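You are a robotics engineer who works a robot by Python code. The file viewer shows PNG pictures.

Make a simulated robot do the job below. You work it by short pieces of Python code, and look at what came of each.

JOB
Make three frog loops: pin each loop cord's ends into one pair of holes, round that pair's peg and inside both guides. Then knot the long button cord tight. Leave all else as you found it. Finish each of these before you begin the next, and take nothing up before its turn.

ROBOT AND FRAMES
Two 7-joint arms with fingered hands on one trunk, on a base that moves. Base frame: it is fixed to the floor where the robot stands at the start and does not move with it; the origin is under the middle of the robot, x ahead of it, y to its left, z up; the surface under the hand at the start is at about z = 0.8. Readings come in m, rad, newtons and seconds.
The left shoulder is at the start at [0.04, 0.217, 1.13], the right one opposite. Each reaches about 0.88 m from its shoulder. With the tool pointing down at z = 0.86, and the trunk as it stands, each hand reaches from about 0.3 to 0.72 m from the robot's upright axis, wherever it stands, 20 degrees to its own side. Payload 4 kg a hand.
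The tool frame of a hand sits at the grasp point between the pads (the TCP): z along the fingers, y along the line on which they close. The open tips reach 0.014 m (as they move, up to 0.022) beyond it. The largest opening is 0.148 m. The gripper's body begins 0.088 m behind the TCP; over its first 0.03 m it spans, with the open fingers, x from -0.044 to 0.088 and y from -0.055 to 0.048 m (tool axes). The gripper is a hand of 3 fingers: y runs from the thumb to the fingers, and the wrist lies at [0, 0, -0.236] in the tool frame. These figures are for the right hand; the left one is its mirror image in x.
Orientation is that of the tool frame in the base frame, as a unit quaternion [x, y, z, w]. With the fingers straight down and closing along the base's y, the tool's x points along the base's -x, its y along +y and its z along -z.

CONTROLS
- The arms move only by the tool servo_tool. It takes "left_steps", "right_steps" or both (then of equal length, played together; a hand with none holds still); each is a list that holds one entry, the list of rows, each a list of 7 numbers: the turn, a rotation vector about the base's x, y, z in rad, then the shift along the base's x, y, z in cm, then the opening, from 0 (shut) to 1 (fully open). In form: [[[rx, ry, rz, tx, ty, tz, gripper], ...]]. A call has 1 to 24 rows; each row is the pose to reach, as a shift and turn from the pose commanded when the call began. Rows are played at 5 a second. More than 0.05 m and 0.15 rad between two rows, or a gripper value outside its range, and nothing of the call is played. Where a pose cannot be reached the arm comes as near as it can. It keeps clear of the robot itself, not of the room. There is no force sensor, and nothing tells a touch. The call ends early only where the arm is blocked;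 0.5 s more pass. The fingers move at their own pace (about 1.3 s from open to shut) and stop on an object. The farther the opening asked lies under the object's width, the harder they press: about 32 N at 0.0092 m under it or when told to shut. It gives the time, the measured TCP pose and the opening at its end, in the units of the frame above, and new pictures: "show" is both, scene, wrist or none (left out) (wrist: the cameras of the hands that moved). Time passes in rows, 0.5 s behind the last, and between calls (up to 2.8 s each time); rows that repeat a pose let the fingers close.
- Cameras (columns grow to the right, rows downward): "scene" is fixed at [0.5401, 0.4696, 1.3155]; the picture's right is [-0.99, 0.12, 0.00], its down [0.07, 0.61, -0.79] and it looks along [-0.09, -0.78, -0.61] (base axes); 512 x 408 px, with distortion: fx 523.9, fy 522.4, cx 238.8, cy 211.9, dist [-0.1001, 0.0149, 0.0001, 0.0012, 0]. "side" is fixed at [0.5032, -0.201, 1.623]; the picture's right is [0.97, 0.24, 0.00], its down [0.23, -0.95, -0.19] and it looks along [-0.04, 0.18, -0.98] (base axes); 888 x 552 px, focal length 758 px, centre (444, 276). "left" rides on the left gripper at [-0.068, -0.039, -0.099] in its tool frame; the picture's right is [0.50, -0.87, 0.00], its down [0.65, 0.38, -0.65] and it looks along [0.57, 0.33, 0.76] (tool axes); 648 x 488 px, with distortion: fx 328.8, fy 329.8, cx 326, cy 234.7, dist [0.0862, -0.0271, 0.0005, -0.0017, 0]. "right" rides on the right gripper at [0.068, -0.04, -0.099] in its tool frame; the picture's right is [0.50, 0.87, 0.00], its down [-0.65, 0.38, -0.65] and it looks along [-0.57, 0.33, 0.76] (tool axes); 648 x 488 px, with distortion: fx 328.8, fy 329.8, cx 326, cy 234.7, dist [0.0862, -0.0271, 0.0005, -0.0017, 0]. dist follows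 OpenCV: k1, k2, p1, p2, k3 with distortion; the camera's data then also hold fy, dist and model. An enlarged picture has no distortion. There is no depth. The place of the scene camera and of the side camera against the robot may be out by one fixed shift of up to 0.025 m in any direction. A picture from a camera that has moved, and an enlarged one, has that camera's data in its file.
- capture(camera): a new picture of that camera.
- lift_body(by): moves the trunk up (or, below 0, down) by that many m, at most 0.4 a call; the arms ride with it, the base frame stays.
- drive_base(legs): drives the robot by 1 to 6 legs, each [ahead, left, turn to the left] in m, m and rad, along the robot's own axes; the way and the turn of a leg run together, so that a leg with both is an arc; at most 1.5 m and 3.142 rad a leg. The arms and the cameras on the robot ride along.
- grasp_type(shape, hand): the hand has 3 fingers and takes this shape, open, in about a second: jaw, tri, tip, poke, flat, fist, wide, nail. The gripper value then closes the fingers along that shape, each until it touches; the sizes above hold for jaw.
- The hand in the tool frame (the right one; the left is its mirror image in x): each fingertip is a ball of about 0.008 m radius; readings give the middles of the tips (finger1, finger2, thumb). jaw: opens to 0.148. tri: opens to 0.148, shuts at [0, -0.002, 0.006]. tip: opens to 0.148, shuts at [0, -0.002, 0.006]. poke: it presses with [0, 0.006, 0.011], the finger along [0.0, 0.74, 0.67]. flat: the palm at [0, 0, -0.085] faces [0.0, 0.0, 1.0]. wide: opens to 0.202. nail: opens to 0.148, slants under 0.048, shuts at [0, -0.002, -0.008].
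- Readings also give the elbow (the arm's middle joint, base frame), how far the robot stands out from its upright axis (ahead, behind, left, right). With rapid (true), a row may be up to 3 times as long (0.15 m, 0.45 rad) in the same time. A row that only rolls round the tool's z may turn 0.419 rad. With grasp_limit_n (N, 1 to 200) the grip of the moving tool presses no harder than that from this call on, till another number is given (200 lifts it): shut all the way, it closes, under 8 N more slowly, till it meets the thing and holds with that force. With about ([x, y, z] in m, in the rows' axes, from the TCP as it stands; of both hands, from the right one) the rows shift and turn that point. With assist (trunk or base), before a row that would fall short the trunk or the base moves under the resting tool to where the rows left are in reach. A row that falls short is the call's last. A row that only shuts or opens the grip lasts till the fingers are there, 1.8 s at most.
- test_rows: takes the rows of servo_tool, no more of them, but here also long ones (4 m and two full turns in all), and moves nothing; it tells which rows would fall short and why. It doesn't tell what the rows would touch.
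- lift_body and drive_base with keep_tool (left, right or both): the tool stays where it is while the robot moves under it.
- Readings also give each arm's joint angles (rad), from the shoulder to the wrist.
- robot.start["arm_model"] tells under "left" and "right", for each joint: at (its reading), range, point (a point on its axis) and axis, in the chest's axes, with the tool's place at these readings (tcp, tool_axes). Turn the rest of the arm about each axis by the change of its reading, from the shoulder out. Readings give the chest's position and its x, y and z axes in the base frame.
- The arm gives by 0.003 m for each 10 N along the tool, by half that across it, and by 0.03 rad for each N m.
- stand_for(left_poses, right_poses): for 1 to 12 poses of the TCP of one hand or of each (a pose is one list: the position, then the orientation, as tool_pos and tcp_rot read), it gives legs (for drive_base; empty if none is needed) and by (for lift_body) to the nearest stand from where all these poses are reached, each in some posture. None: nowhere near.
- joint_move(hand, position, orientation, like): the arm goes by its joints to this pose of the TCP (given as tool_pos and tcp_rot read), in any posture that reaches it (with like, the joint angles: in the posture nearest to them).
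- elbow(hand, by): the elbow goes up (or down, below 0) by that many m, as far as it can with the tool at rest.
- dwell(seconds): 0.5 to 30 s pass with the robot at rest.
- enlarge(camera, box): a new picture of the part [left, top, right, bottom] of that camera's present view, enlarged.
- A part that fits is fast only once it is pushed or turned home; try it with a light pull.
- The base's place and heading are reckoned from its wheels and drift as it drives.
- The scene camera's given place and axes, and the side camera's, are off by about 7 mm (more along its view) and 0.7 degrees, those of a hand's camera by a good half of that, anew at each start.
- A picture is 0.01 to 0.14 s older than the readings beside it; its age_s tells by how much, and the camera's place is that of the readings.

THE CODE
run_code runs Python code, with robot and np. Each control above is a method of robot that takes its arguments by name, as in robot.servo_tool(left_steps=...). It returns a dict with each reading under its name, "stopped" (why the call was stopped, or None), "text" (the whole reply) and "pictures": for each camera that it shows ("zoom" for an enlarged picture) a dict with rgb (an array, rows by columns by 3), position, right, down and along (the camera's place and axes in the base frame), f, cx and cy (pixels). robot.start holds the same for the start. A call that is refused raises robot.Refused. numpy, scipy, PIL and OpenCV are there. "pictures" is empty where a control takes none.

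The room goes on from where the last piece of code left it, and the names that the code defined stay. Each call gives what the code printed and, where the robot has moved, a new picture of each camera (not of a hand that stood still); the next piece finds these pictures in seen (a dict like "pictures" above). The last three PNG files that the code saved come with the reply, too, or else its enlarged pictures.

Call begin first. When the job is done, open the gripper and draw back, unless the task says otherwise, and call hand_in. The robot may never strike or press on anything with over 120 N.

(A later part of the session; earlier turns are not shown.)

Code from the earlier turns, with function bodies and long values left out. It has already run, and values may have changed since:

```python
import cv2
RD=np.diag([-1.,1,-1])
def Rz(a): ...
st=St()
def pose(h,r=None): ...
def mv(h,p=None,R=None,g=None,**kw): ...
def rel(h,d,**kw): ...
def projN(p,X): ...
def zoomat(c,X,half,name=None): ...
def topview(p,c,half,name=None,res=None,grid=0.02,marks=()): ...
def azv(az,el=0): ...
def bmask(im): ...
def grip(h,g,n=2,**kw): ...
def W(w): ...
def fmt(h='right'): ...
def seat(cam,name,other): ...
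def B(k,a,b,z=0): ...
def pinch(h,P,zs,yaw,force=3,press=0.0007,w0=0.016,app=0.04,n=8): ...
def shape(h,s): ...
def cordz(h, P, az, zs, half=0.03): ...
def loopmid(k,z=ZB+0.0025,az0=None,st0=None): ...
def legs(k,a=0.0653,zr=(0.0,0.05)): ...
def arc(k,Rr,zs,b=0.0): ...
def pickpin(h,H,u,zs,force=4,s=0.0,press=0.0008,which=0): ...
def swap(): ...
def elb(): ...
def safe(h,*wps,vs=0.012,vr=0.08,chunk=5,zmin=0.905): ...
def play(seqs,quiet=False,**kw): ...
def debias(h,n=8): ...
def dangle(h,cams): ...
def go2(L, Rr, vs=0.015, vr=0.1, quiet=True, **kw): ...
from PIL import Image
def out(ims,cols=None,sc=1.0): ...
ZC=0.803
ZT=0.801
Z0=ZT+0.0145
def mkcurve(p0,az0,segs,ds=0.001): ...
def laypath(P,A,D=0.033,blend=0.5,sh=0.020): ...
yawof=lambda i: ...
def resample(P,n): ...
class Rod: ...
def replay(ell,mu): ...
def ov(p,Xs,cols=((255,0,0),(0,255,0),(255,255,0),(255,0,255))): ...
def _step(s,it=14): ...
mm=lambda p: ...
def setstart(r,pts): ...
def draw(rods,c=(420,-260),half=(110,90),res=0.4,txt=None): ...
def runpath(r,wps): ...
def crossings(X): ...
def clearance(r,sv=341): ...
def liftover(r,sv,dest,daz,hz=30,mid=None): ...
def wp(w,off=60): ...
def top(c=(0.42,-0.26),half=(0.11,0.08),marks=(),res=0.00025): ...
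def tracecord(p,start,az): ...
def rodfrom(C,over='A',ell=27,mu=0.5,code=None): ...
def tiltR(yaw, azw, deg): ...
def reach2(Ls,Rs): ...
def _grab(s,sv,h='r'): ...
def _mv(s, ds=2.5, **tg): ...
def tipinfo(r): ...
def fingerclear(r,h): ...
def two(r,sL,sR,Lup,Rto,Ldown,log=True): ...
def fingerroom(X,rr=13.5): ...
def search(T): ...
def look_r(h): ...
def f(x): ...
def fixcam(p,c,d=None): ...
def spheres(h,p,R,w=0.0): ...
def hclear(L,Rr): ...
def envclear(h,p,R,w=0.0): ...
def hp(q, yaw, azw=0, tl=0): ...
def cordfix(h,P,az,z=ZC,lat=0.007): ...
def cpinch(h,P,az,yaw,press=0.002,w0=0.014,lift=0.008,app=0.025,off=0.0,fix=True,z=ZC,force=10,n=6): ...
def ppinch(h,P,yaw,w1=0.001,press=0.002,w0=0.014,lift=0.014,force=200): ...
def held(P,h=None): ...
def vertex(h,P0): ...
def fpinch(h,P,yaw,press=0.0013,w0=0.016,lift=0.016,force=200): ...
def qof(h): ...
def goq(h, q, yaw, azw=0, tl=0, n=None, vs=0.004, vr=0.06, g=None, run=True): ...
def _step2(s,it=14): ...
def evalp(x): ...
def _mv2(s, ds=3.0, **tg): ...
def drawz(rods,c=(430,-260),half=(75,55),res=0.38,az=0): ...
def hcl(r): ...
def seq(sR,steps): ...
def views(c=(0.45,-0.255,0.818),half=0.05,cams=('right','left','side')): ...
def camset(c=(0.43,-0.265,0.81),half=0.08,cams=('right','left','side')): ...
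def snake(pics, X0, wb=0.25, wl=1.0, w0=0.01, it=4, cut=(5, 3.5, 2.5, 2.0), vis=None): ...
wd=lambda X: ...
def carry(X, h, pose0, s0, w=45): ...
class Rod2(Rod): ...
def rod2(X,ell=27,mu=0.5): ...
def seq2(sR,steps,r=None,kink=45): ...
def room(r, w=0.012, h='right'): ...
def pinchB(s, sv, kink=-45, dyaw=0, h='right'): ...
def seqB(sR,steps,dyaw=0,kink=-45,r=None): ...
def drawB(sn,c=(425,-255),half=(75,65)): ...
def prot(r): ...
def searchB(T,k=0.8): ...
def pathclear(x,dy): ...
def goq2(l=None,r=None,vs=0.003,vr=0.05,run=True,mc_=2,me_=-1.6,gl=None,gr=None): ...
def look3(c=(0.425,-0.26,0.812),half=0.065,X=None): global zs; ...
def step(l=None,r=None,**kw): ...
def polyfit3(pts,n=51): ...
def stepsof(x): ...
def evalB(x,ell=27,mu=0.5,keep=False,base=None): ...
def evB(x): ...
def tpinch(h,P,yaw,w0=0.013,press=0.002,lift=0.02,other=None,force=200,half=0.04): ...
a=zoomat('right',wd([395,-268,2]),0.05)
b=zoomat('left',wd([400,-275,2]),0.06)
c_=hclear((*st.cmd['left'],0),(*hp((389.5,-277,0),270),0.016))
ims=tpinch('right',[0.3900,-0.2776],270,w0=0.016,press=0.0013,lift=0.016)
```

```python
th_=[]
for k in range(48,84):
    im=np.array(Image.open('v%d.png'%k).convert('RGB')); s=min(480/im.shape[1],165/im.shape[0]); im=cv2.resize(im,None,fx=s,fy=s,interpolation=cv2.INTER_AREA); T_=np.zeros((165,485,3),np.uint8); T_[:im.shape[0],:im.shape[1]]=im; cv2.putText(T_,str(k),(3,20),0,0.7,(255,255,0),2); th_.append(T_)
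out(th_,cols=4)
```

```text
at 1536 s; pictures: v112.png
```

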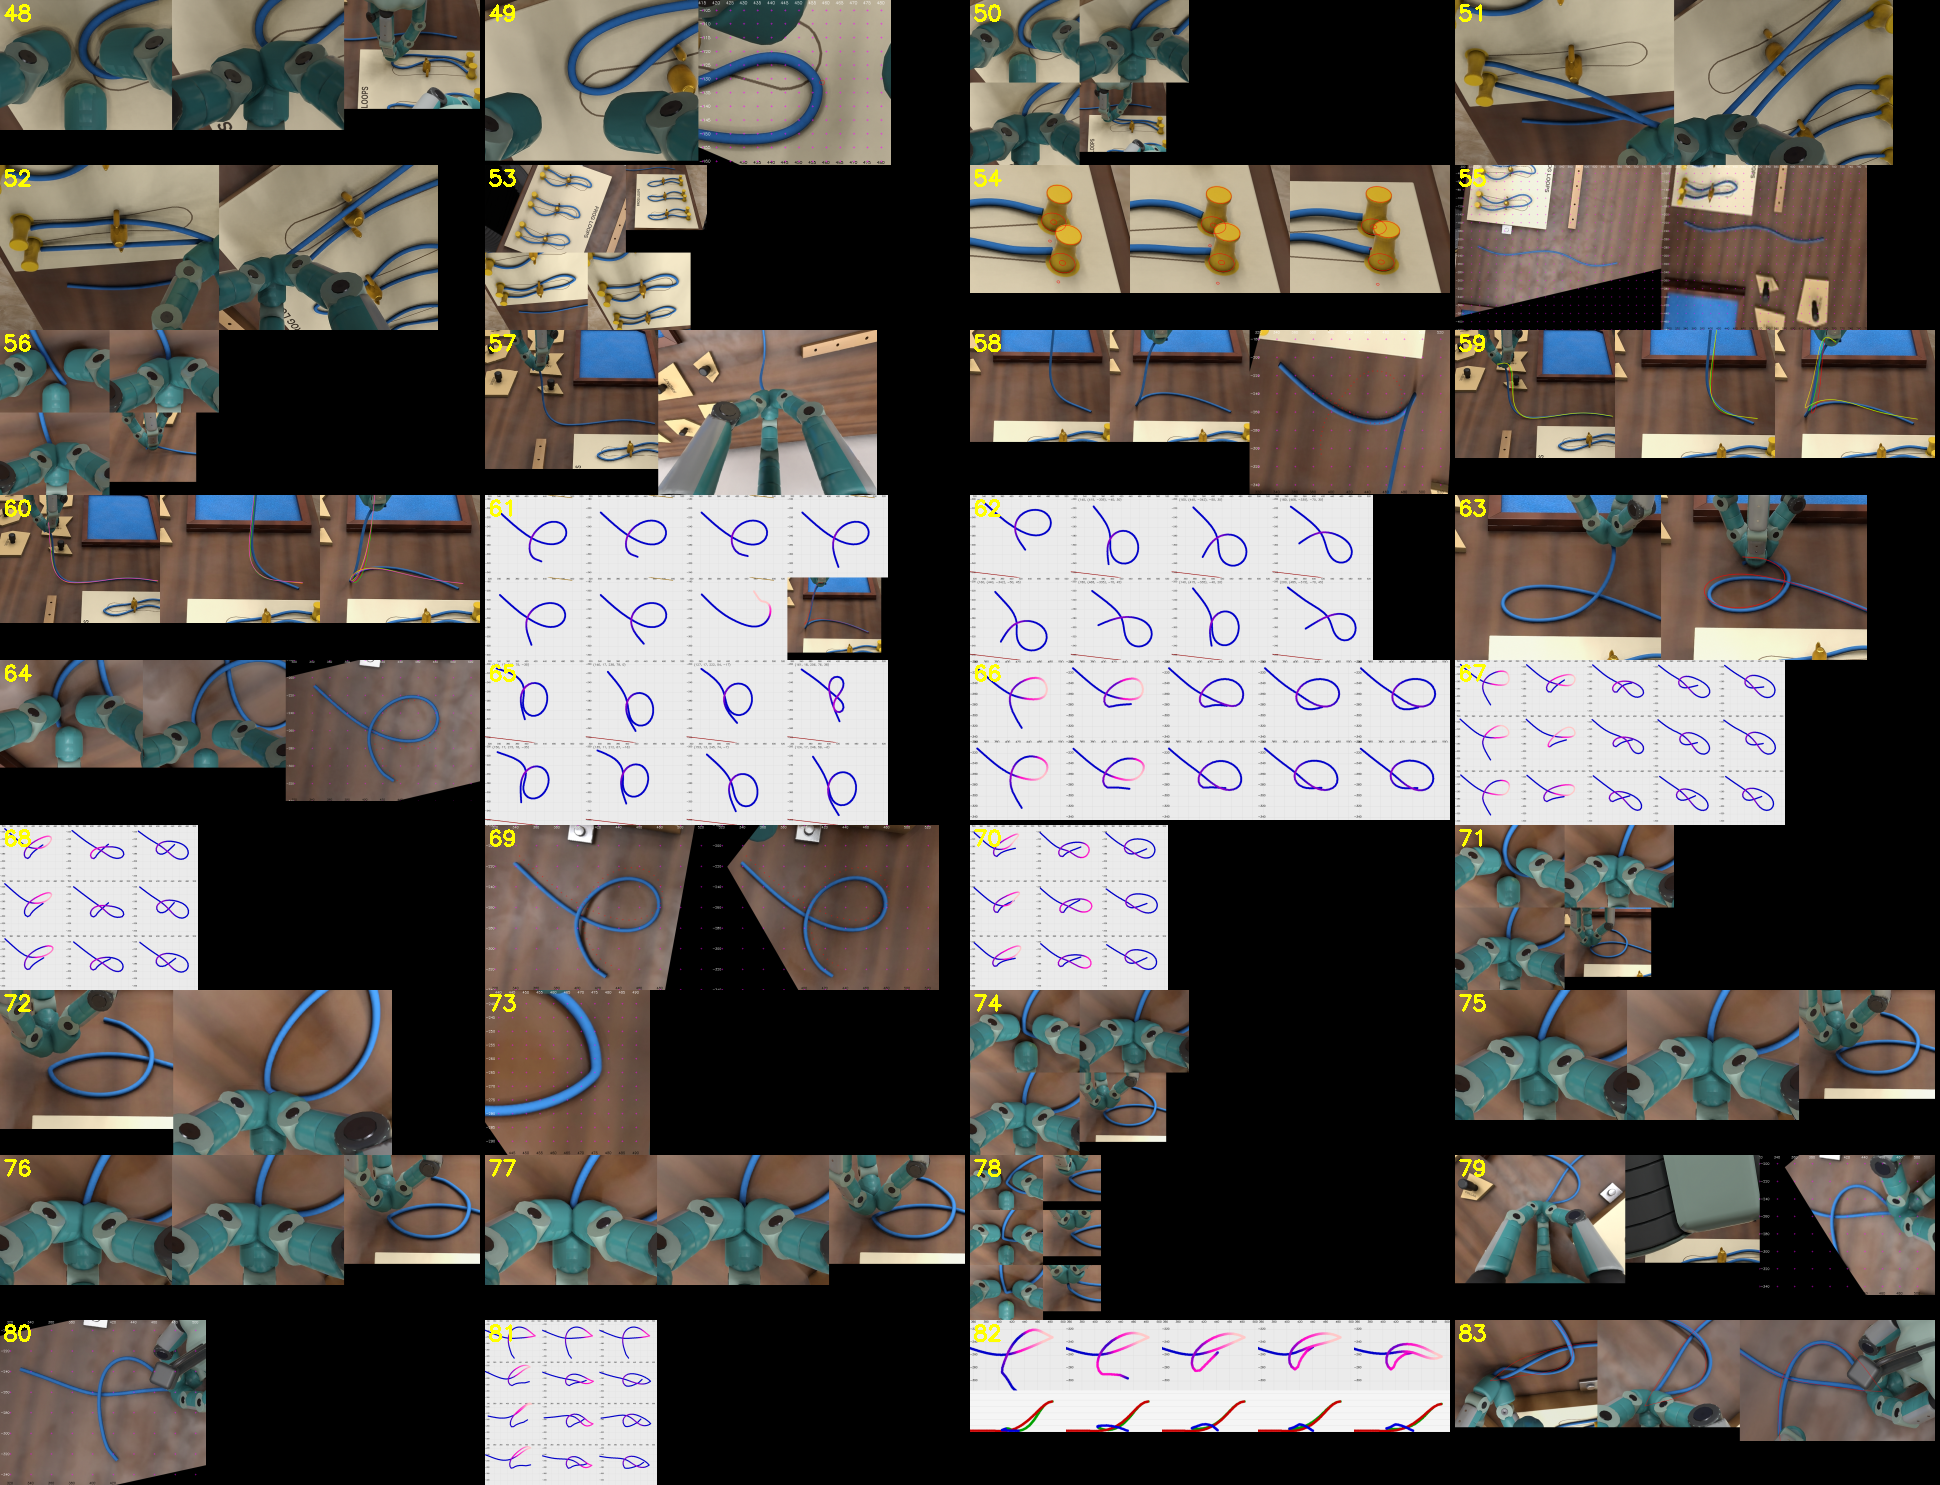

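View /workdir/runs/start0/v56.png

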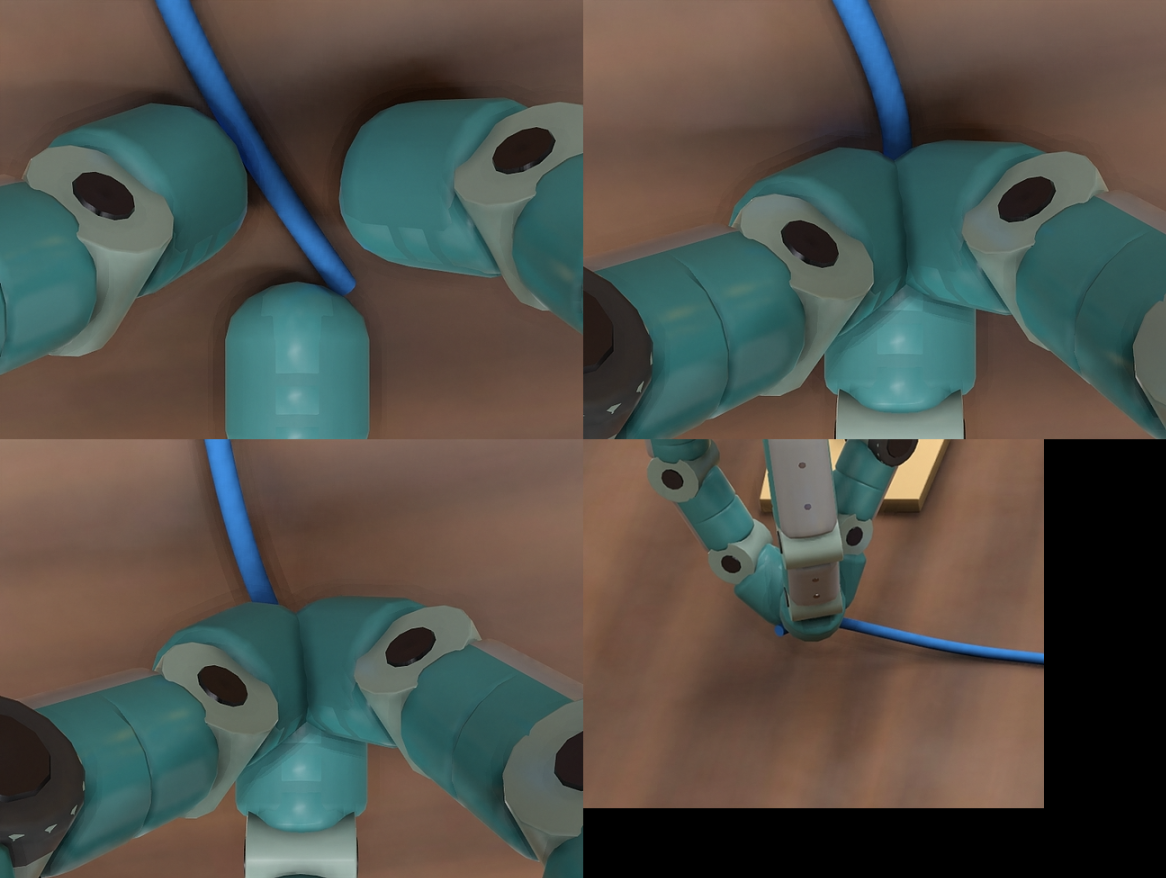

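View /workdir/runs/start0/v78.png

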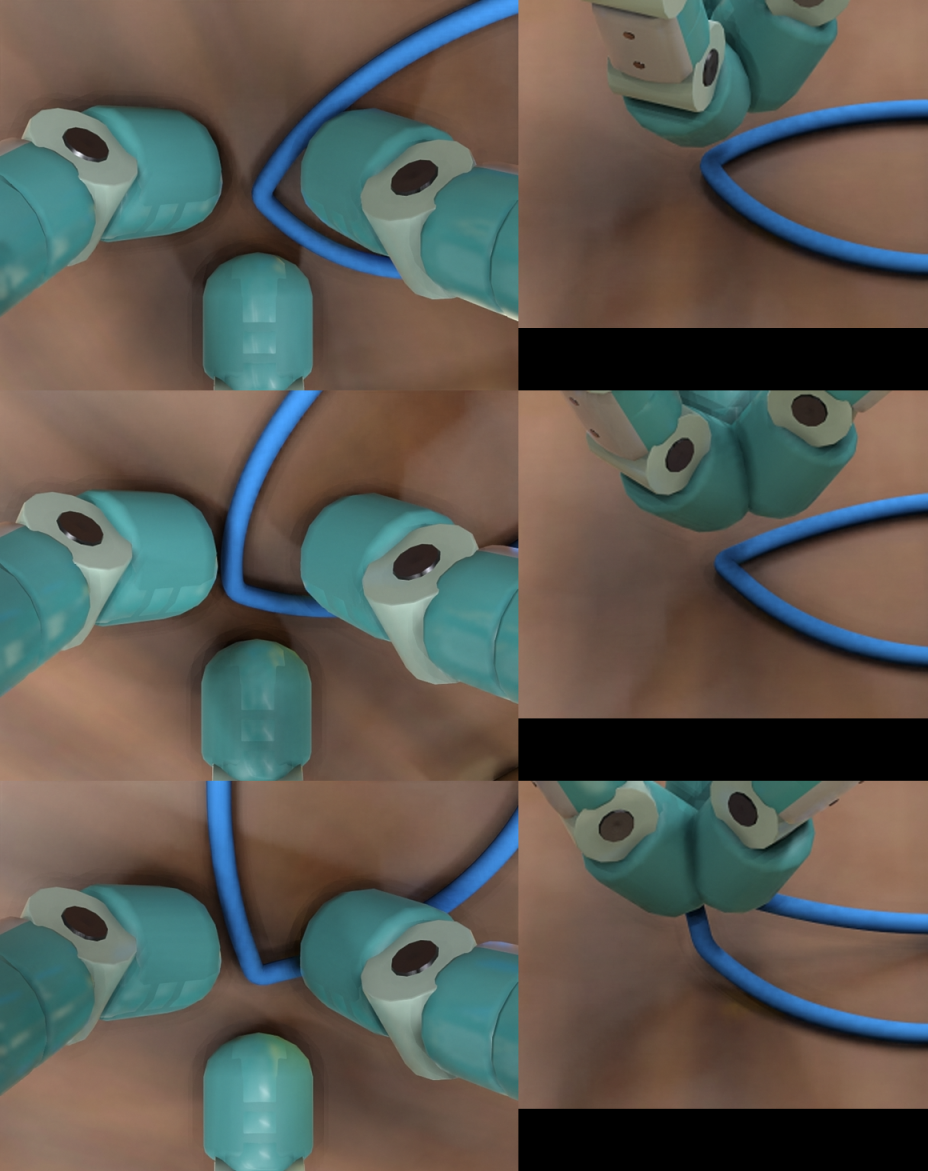

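View /workdir/runs/start0/v50.png

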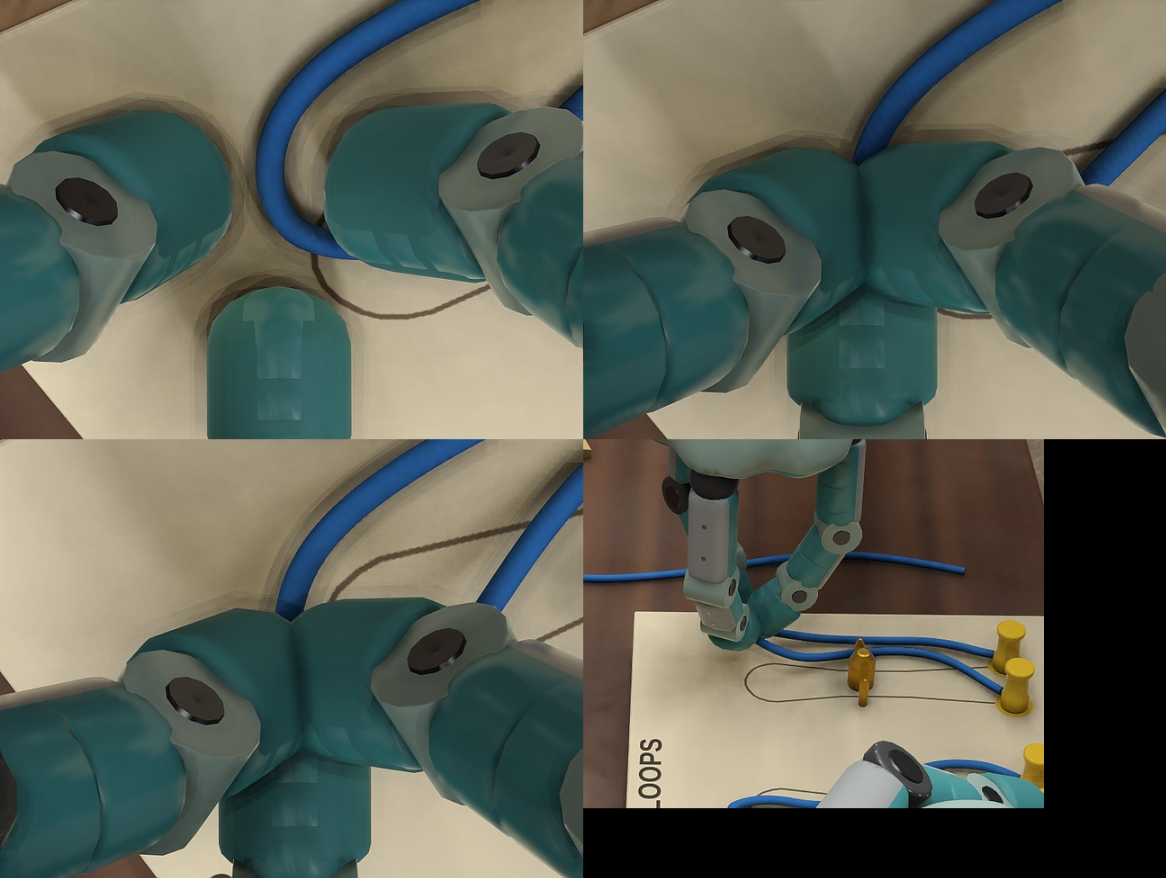

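```python
grip('right',W(0.016),n=3)
goq2(r=((388,-281,24),264,0,0),vs=0.006)
def tv2(c=(0.39,-0.268),half=0.04,res=0.00013,z=ZC,extra=True):
    a=zoomat('right',[c[0],c[1],z],half*1.1); b=zoomat('left',[c[0],c[1],z],half*1.2)
    out([topview(a,(c[0],c[1],z),half,grid=0.01,res=res),topview(b,(c[0],c[1],z),half,grid=0.01,res=res)]+([b['rgb']] if extra else []),cols=3); return a,b
a,b=tv2((0.39,-0.262))
```

```text
n 3 hand clear 27.7 (2, 12) env {'right': 17.5} every row is in reach
{'right': [-0.7, -0.6, -0.9]}
at 1541 s; pictures: scene, right, side, v113.png
```

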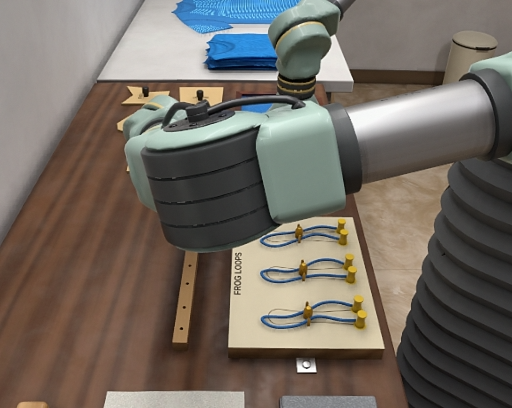

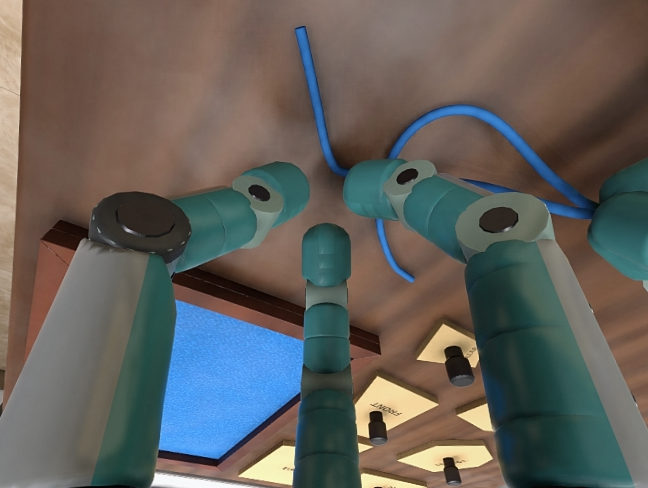

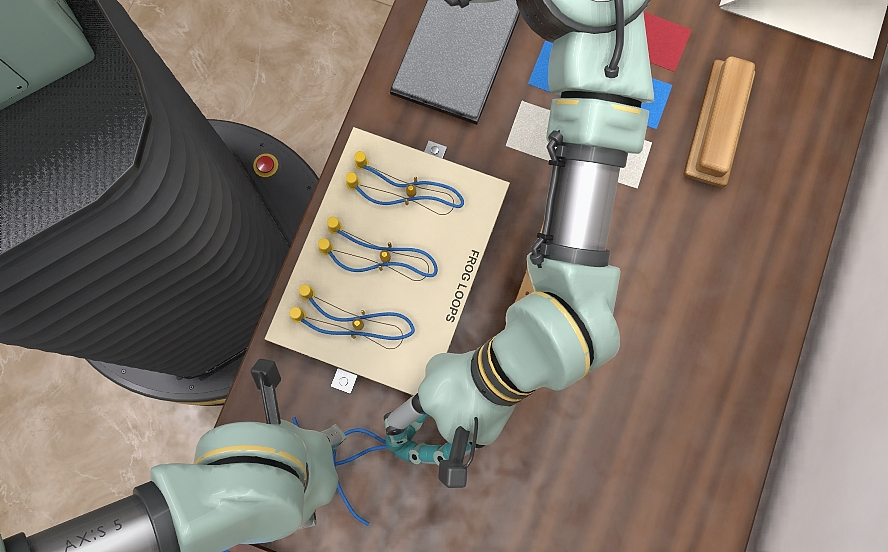

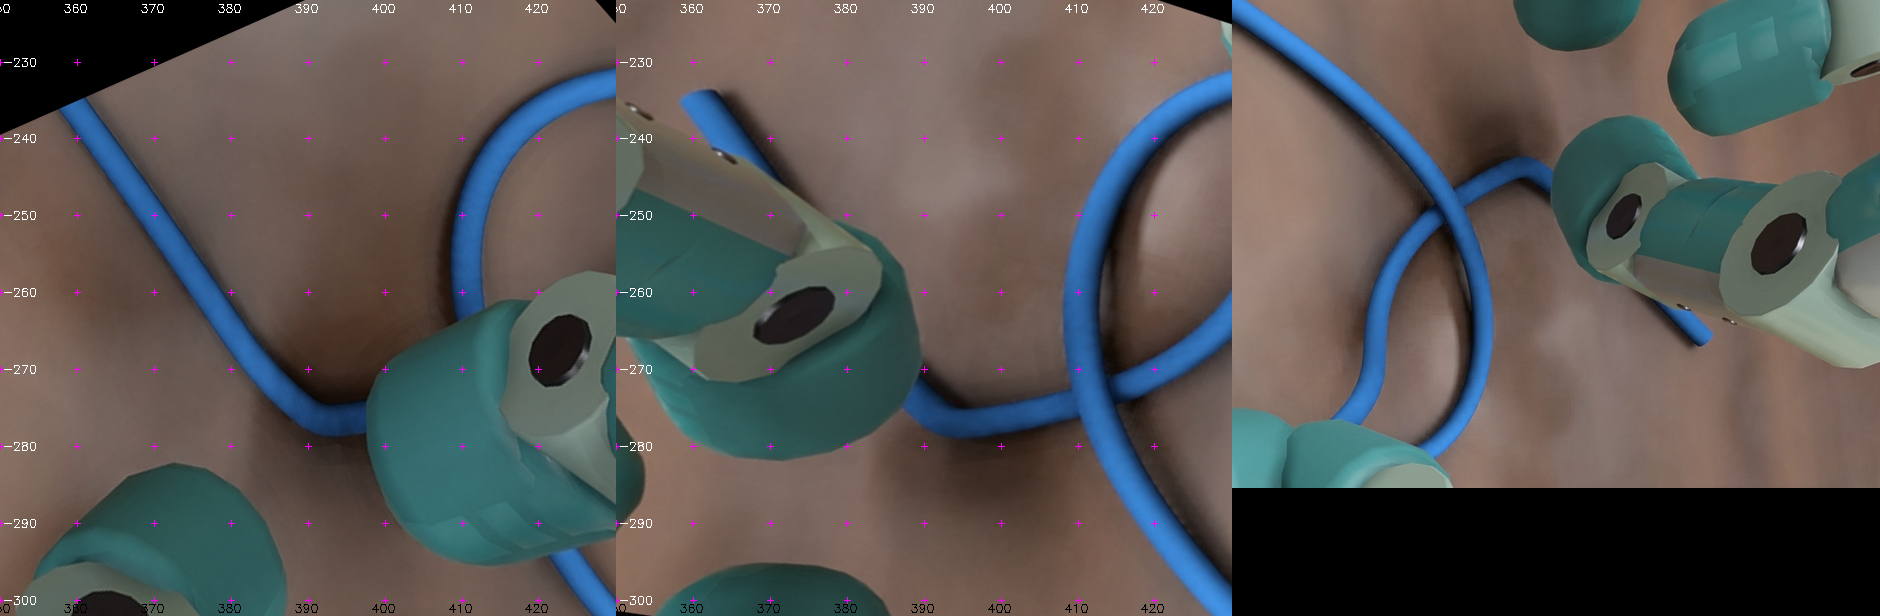

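```python
P=[0.3912,-0.2772]; X=[P[0],P[1],ZT+0.006]; ims=[]
for w1,F in ((0.0033,200),(0,1.2),(0,2.2)):
    mv('right',[P[0],P[1],Z0+0.008],Rz(274)@RD,g=W(0.013),vs=0.006,quiet=True,grasp_limit_n=F)
    mv('right',[P[0],P[1],Z0-0.002],vs=0.003,quiet=True); z0=pose('right')[0][2]
    grip('right',W(w1),n=8); print(w1,F,round(z0,4),pose('right')[0].round(4),fmt('right')); i1=zoomat('left',X,0.028)['rgb']
    rel('right',[0,0,0.011],vs=0.002,quiet=True); print('   ',pose('right')[0].round(4),fmt('right')); b=zoomat('left',X,0.028); ims+=[i1,b['rgb'],zoomat('right',X,0.035)['rgb']]
    uv=projN(b,wd([[398,-276.3,2],[400,-276,2],[402,-275.7,2]])).astype(int); on=bmask(b['rgb'])[uv[:,1],uv[:,0]].mean(); print('on table',on)
    if on<0.4: break
    if F!=2.2: grip('right',W(0.013),n=3)
out(ims,cols=3)
```

```text
0.0033 200 0.8146 [ 0.3918 -0.2774  0.8142] r [5.6 5.4 7.7] z [2.4 4.1 4.6] w 6.0
    [ 0.3909 -0.2769  0.8246] r [ 8.7 10.   9.7] z [6.3 5.8 5.9] w 2.5
on table 1.0
0 1.2 0.8141 [ 0.3914 -0.2772  0.8171] r [6.9 7.3 4.7] z [7.9 7.8 8. ] w 0.0
    [ 0.391  -0.2782  0.8263] r [6.7 6.5 5.3] z [7.  7.4 6.4] w 0.0
on table 1.0
0 2.2 0.814 [ 0.3911 -0.2764  0.8174] r [7.9 7.9 4.9] z [8.2 7.9 7.8] w 0.0
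    [ 0.391  -0.2775  0.8243] r [7.2 6.4 5.6] z [7.2 6.9 7.2] w 0.0
on table 0.6666666666666666
at 1568 s; pictures: scene, right, side, v114.png
```

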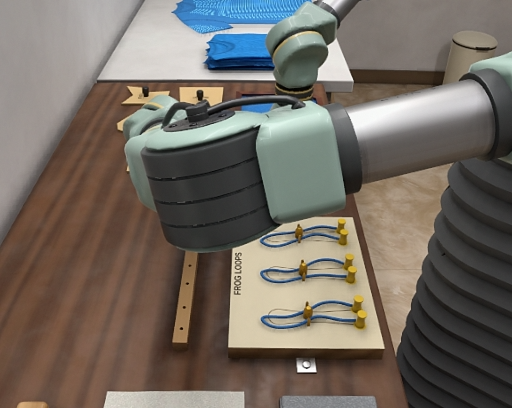

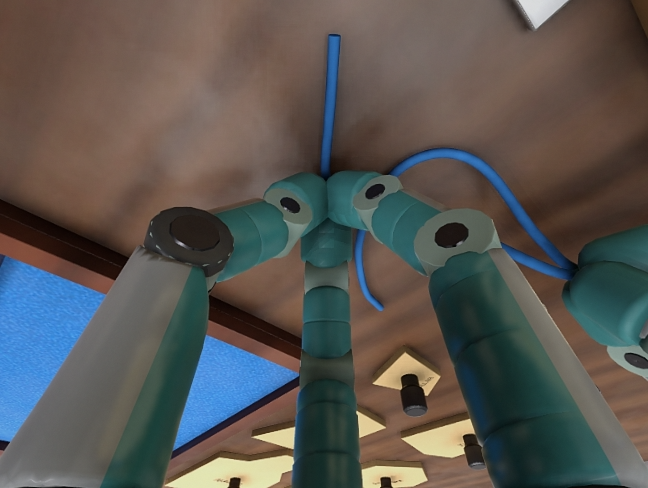

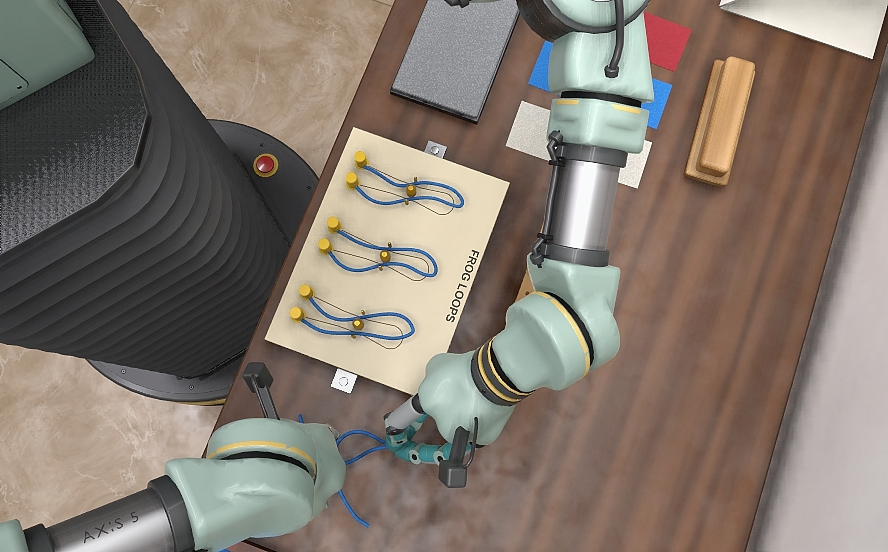

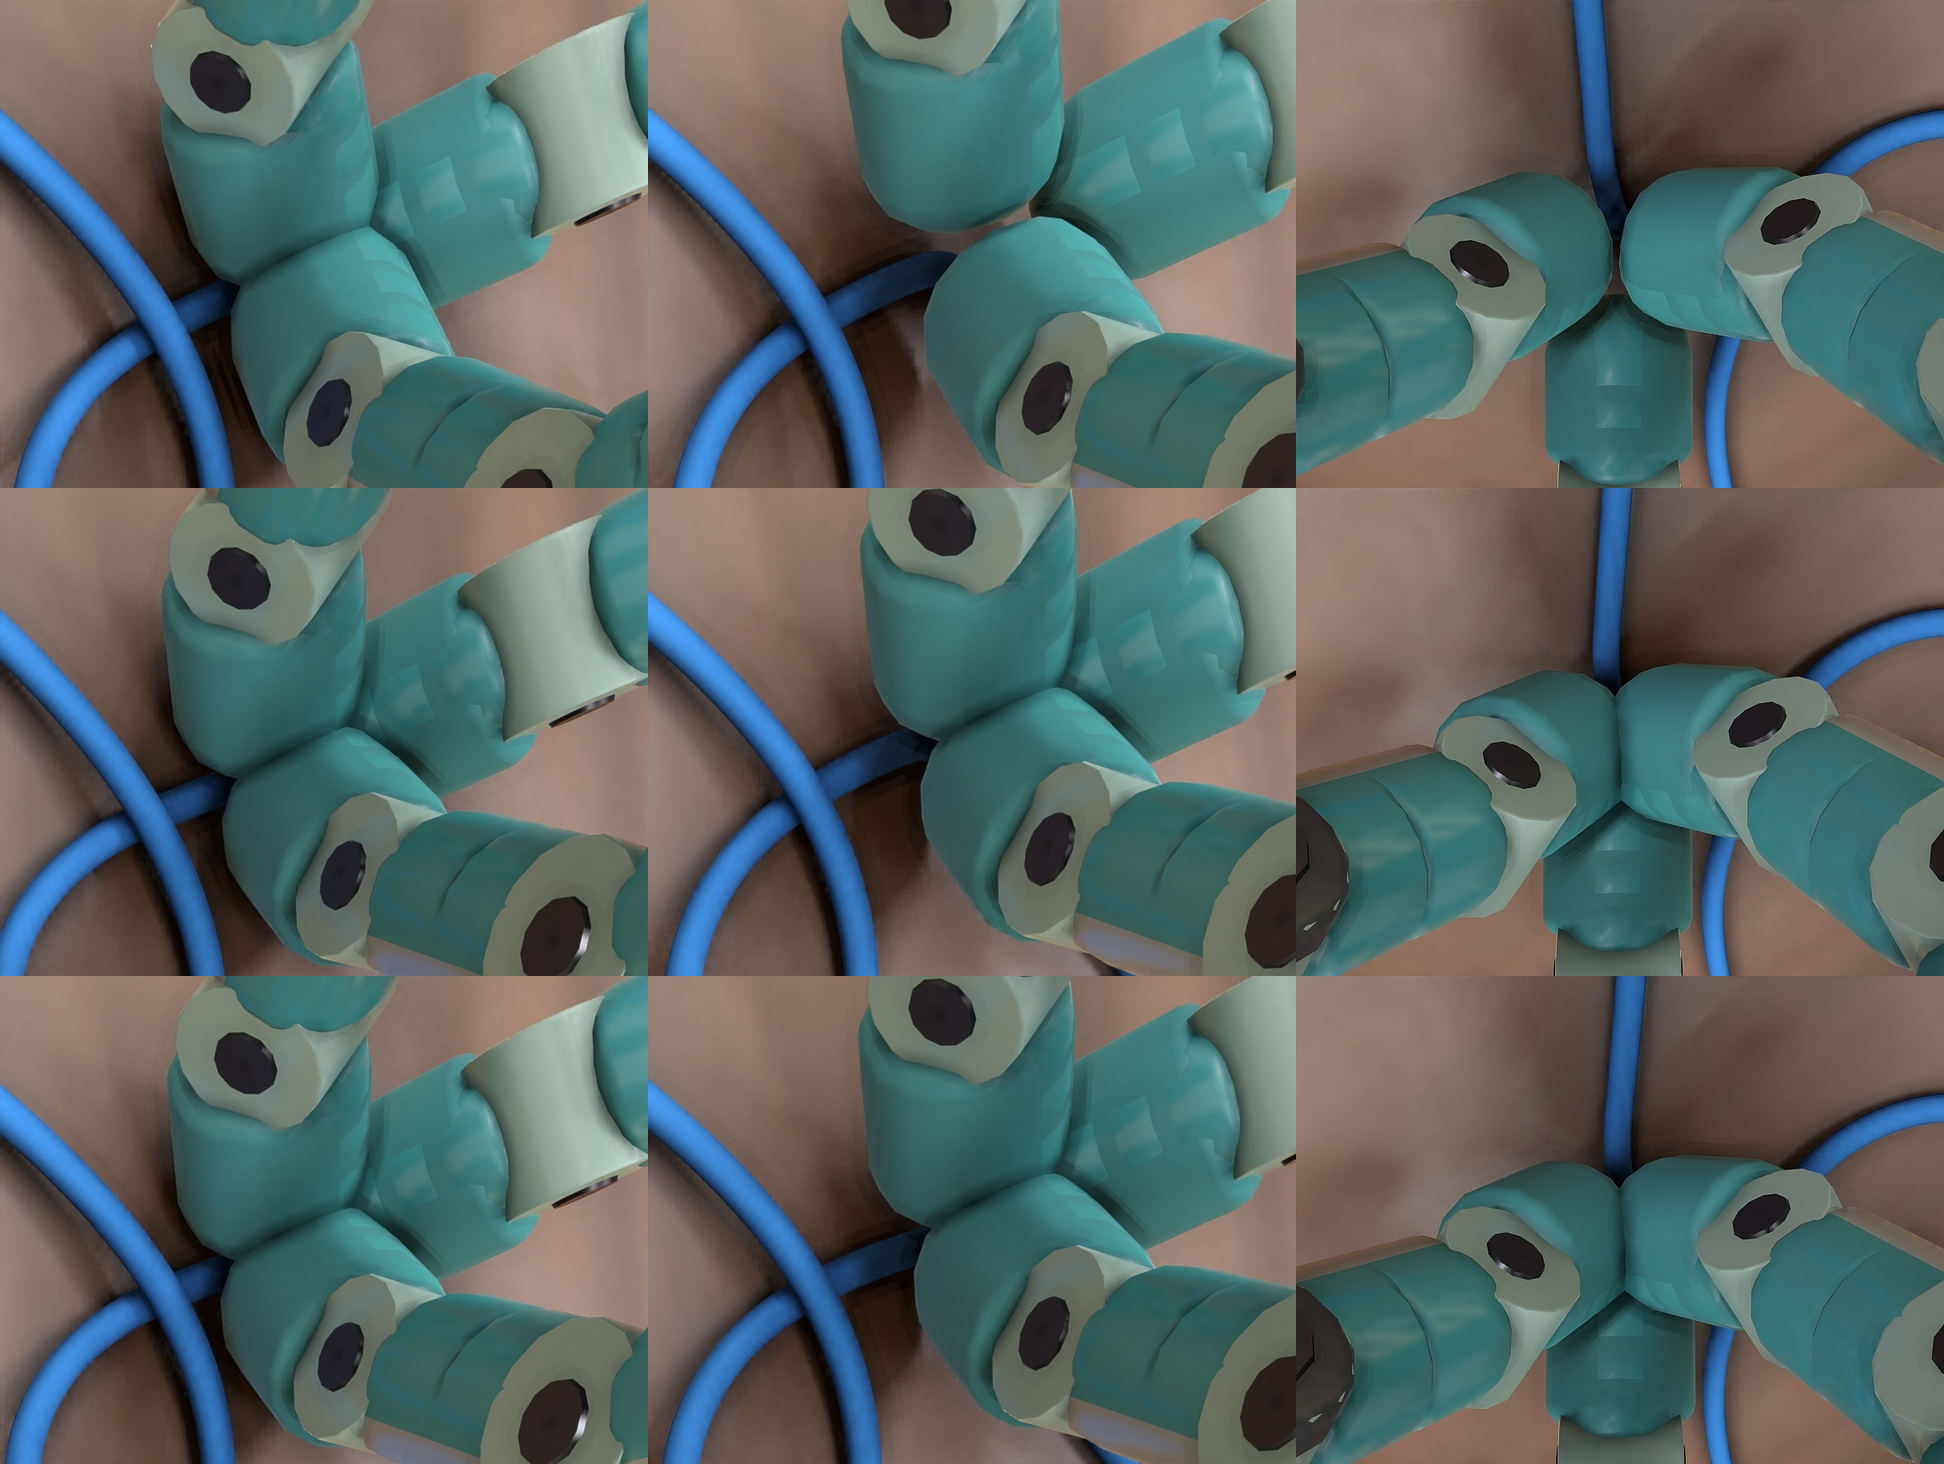

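```python
rel('right',[0,0,0.010],vs=0.002,quiet=True); print(pose('right')[0].round(4),fmt('right'))
X=[P[0],P[1],ZT+0.008]; out([zoomat('left',X,0.035),zoomat('right',X,0.05)],cols=2)
```

```text
[ 0.3905 -0.2766  0.8342] r [6.6 6.6 5.6] z [6.5 7.3 7.2] w 0.0
at 1572 s; pictures: scene, right, side, v115.png
```

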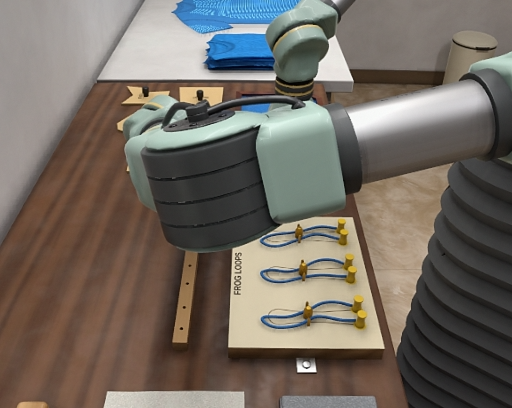

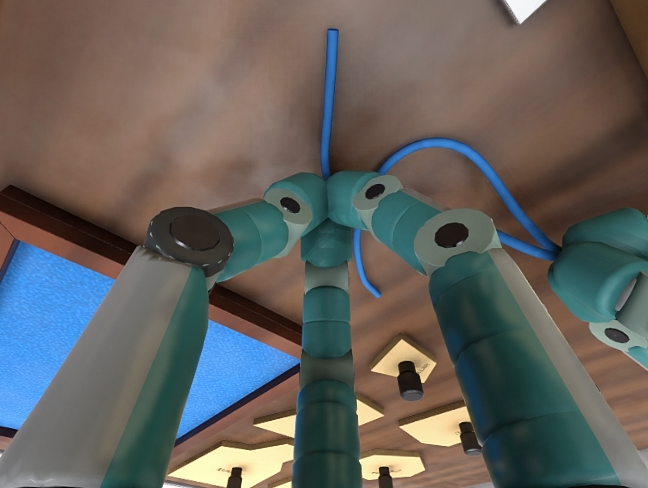

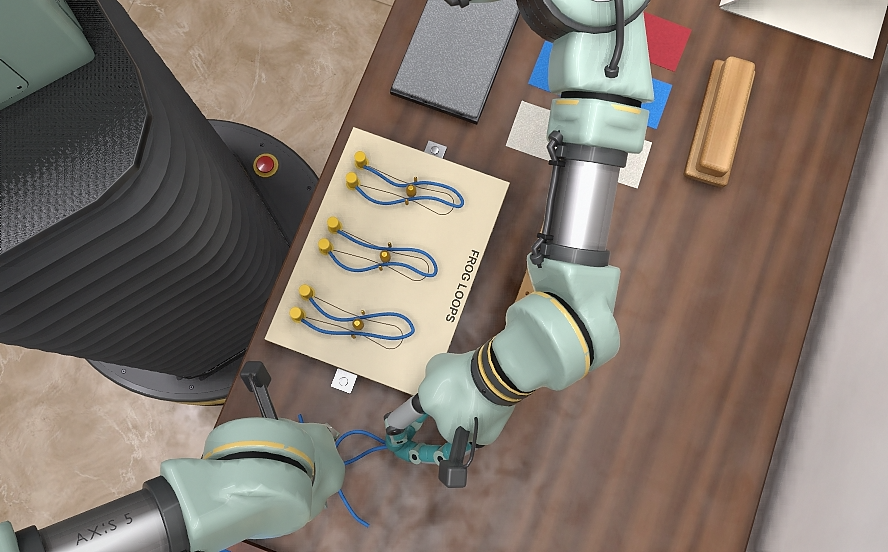

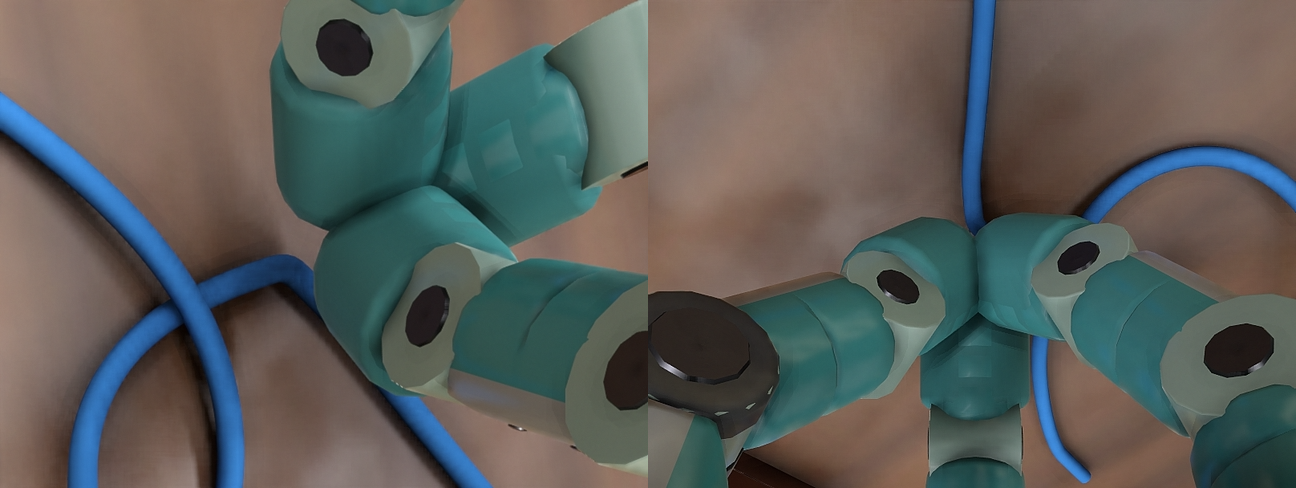

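```python
grip('right',W(0.016),n=3,grasp_limit_n=200)
goq2(r=((345,-280,55),274,0,0),vs=0.008)
goq2(r=((345,-280,55),170,0,0),vs=0.008,vr=0.13)
goq2(r=((345,-280,55),60,0,0),vs=0.008,vr=0.13)
zs=camset((0.415,-0.268,0.81),0.08)
out([topview(zs[2],(0.415,-0.27,ZC),0.08,grid=0.02,res=0.00025),zs[0]['rgb'],zs[1]['rgb']],cols=3)
```

```text
n 8 hand clear 36.2 (2, 12) env {'right': 22.7} every row is in reach
{'right': [-0.6, 0.5, 0.2]}
n 14 hand clear 56.8 (5, 28) env {'right': 52.5} every row is in reach
{'right': [-0.9, 0.8, 1.2]}
n 15 hand clear 59.3 (28, 28) env {'right': 52.5} every row is in reach
{'right': [0.8, 0.8, -0.7]}
at 1586 s; pictures: scene, right, side, v116.png
```

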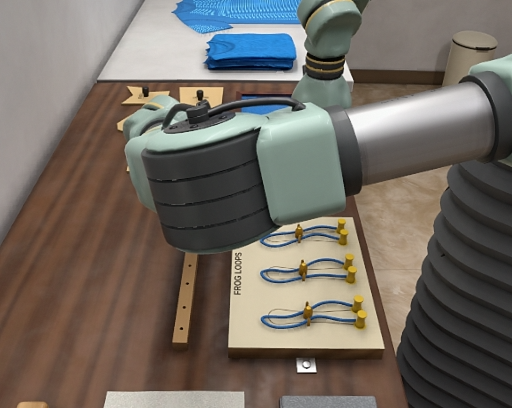

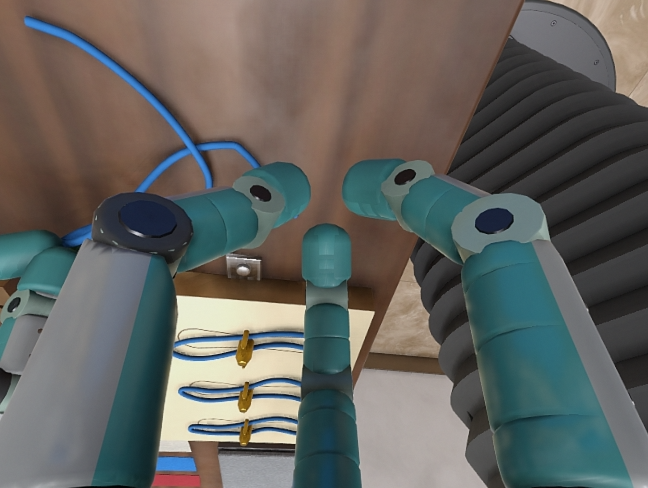

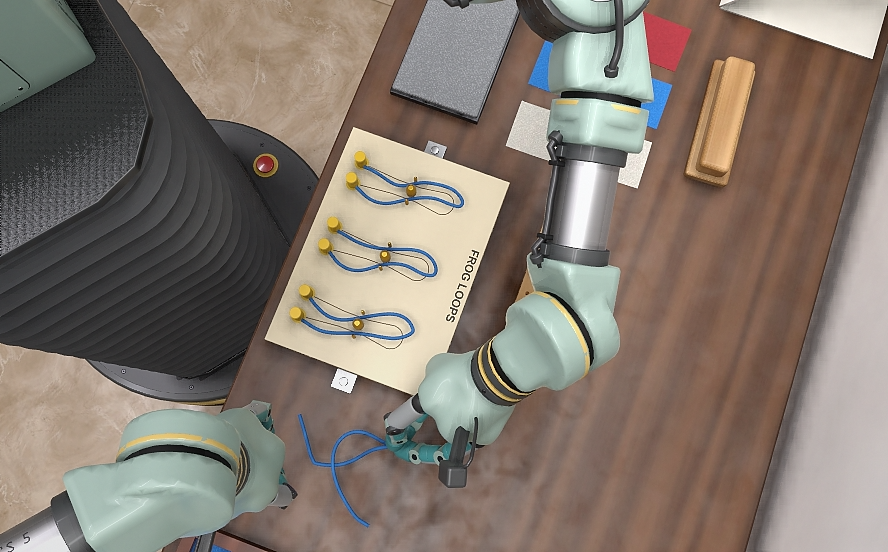

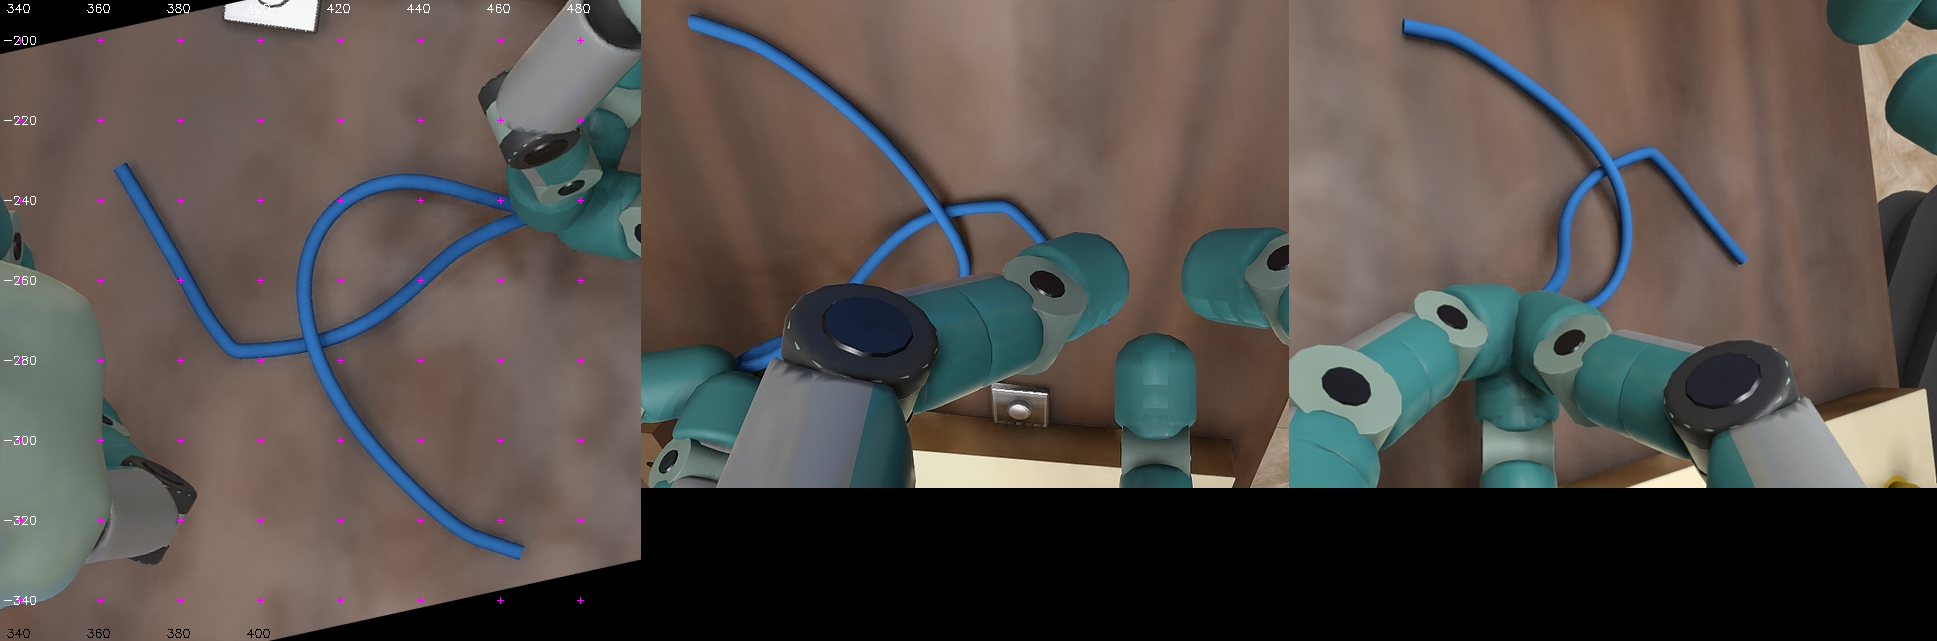

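```python
G=[[365,-231.5,2],[386,-268,2],[393.5,-277.7,2],[404,-277.3,2],[413,-276,2],[424,-272,4],[434,-265,9],[443,-256,16],[452,-249,24],[465,-244,31],[479,-241,35],[479,-241,23],[468,-240.5,16],[456,-238.5,9],[446,-236,4],[436,-235,2],[424,-237.5,2],[415,-245,3],[411,-258,6],[412,-272,6.5],[417,-285,5],[426,-299,2.5],[437,-311,2],[452,-323.5,2],[465,-328,2]]
Xg=np.array(G,float); sg=np.r_[0,np.cumsum(np.linalg.norm(np.diff(Xg,axis=0),axis=1))]; print(sg.round())
sg2=np.interp(sg,[0,sg[2],sg[10],sg[-1]],[0,56,161,350]); Xn=np.stack([np.interp(np.arange(51)*7,sg2,Xg[:,k]) for k in range(3)],1)
r2=rod2(Xn); r2.X=Xn.copy(); th=np.linalg.norm(r2.X[:-2]-2*r2.X[1:-1]+r2.X[2:],axis=1)/7; r2.th0[:]=0; r2.th0[7]=0.95; r2.th0[5]=0.15; r2.th0[22]=1.3; r2.th0[24]=0.4; r2.th0[47]=0.3
r2.attach('left',st.cmd['left'],[154,161,168,175],[80,800,80,20]); r2.settle(20)
def clampV(r,sv=56,h='right'):
    a=r.at(sv-10)-r.at(sv); b=r.at(sv+10)-r.at(sv); az=np.degrees(np.arctan2(*(a/np.linalg.norm(a)+b/np.linalg.norm(b))[1::-1])); q=r.at(sv); q[2]=1; P=hp(q,az-150)
    r.attach(h,P,[sv]); pm=(P[0]-[0,0,ZT])*1000; q[2]=2
    r.att[h]=[(r.wrow(sv-k*7),(q+abs(k)*7*azv(az+k*60)-pm)@P[1],kk) for k,kk in ((-1,300),(0,800),(1,300))]; r.settle(4); print('V',q.round(),round(az-150)); return q,az-150
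r=r2.copy(); print(pinchB(r,13,20,-60))
r,sn=seq2(None,[dict(r=((385,-238,14),25,0,0),l=((476,-236,40),-72,45,44)),dict(r=((410,-240,14),-15,200,10)),dict(r=((432,-252,8),-55,200,20)),dict(r=((434,-254,3),-60,200,20)),'right'],r)
rS1=r.copy()
out(drawB([r2.X]+sn,(425,-275),(75,65)),cols=4)
```

```text
[  0.  42.  54.  65.  74.  86.  99. 114. 127. 143. 158. 170. 183. 197.
 208. 219. 231. 243. 257. 271. 285. 302. 318. 337. 351.]
(array([ 371.3, -242.3,    2. ]), 58)
{'r': ((385, -238, 14), 25, 0, 0), 'l': ((476, -236, 40), -72, 45, 44)} hc 37.5 env [np.float64(13.4), np.float64(11.5)] [(76, 274, 'Aover')] [ 463. -328.    2.]
{'r': ((410, -240, 14), -15, 200, 10)} hc 4.3 env [np.float64(13.4), np.float64(10.9)] [(76, 274, 'Aover')] [ 463. -328.    2.]
{'r': ((432, -252, 8), -55, 200, 20)} hc 3.3 env [np.float64(13.4), np.float64(3.5)] [(22, 250, 'Aunder'), (74, 274, 'Aover')] [ 463. -329.    2.]
{'r': ((434, -254, 3), -60, 200, 20)} hc 26.6 env [np.float64(13.4), np.float64(-1.6)] [(24, 252, 'Aunder'), (74, 274, 'Aover')] [ 463. -329.    2.]
right hc 26.6 env [np.float64(13.4)] [(74, 274, 'Aover')] [ 463. -329.    2.]
at 1586 s; pictures: v117.png
```

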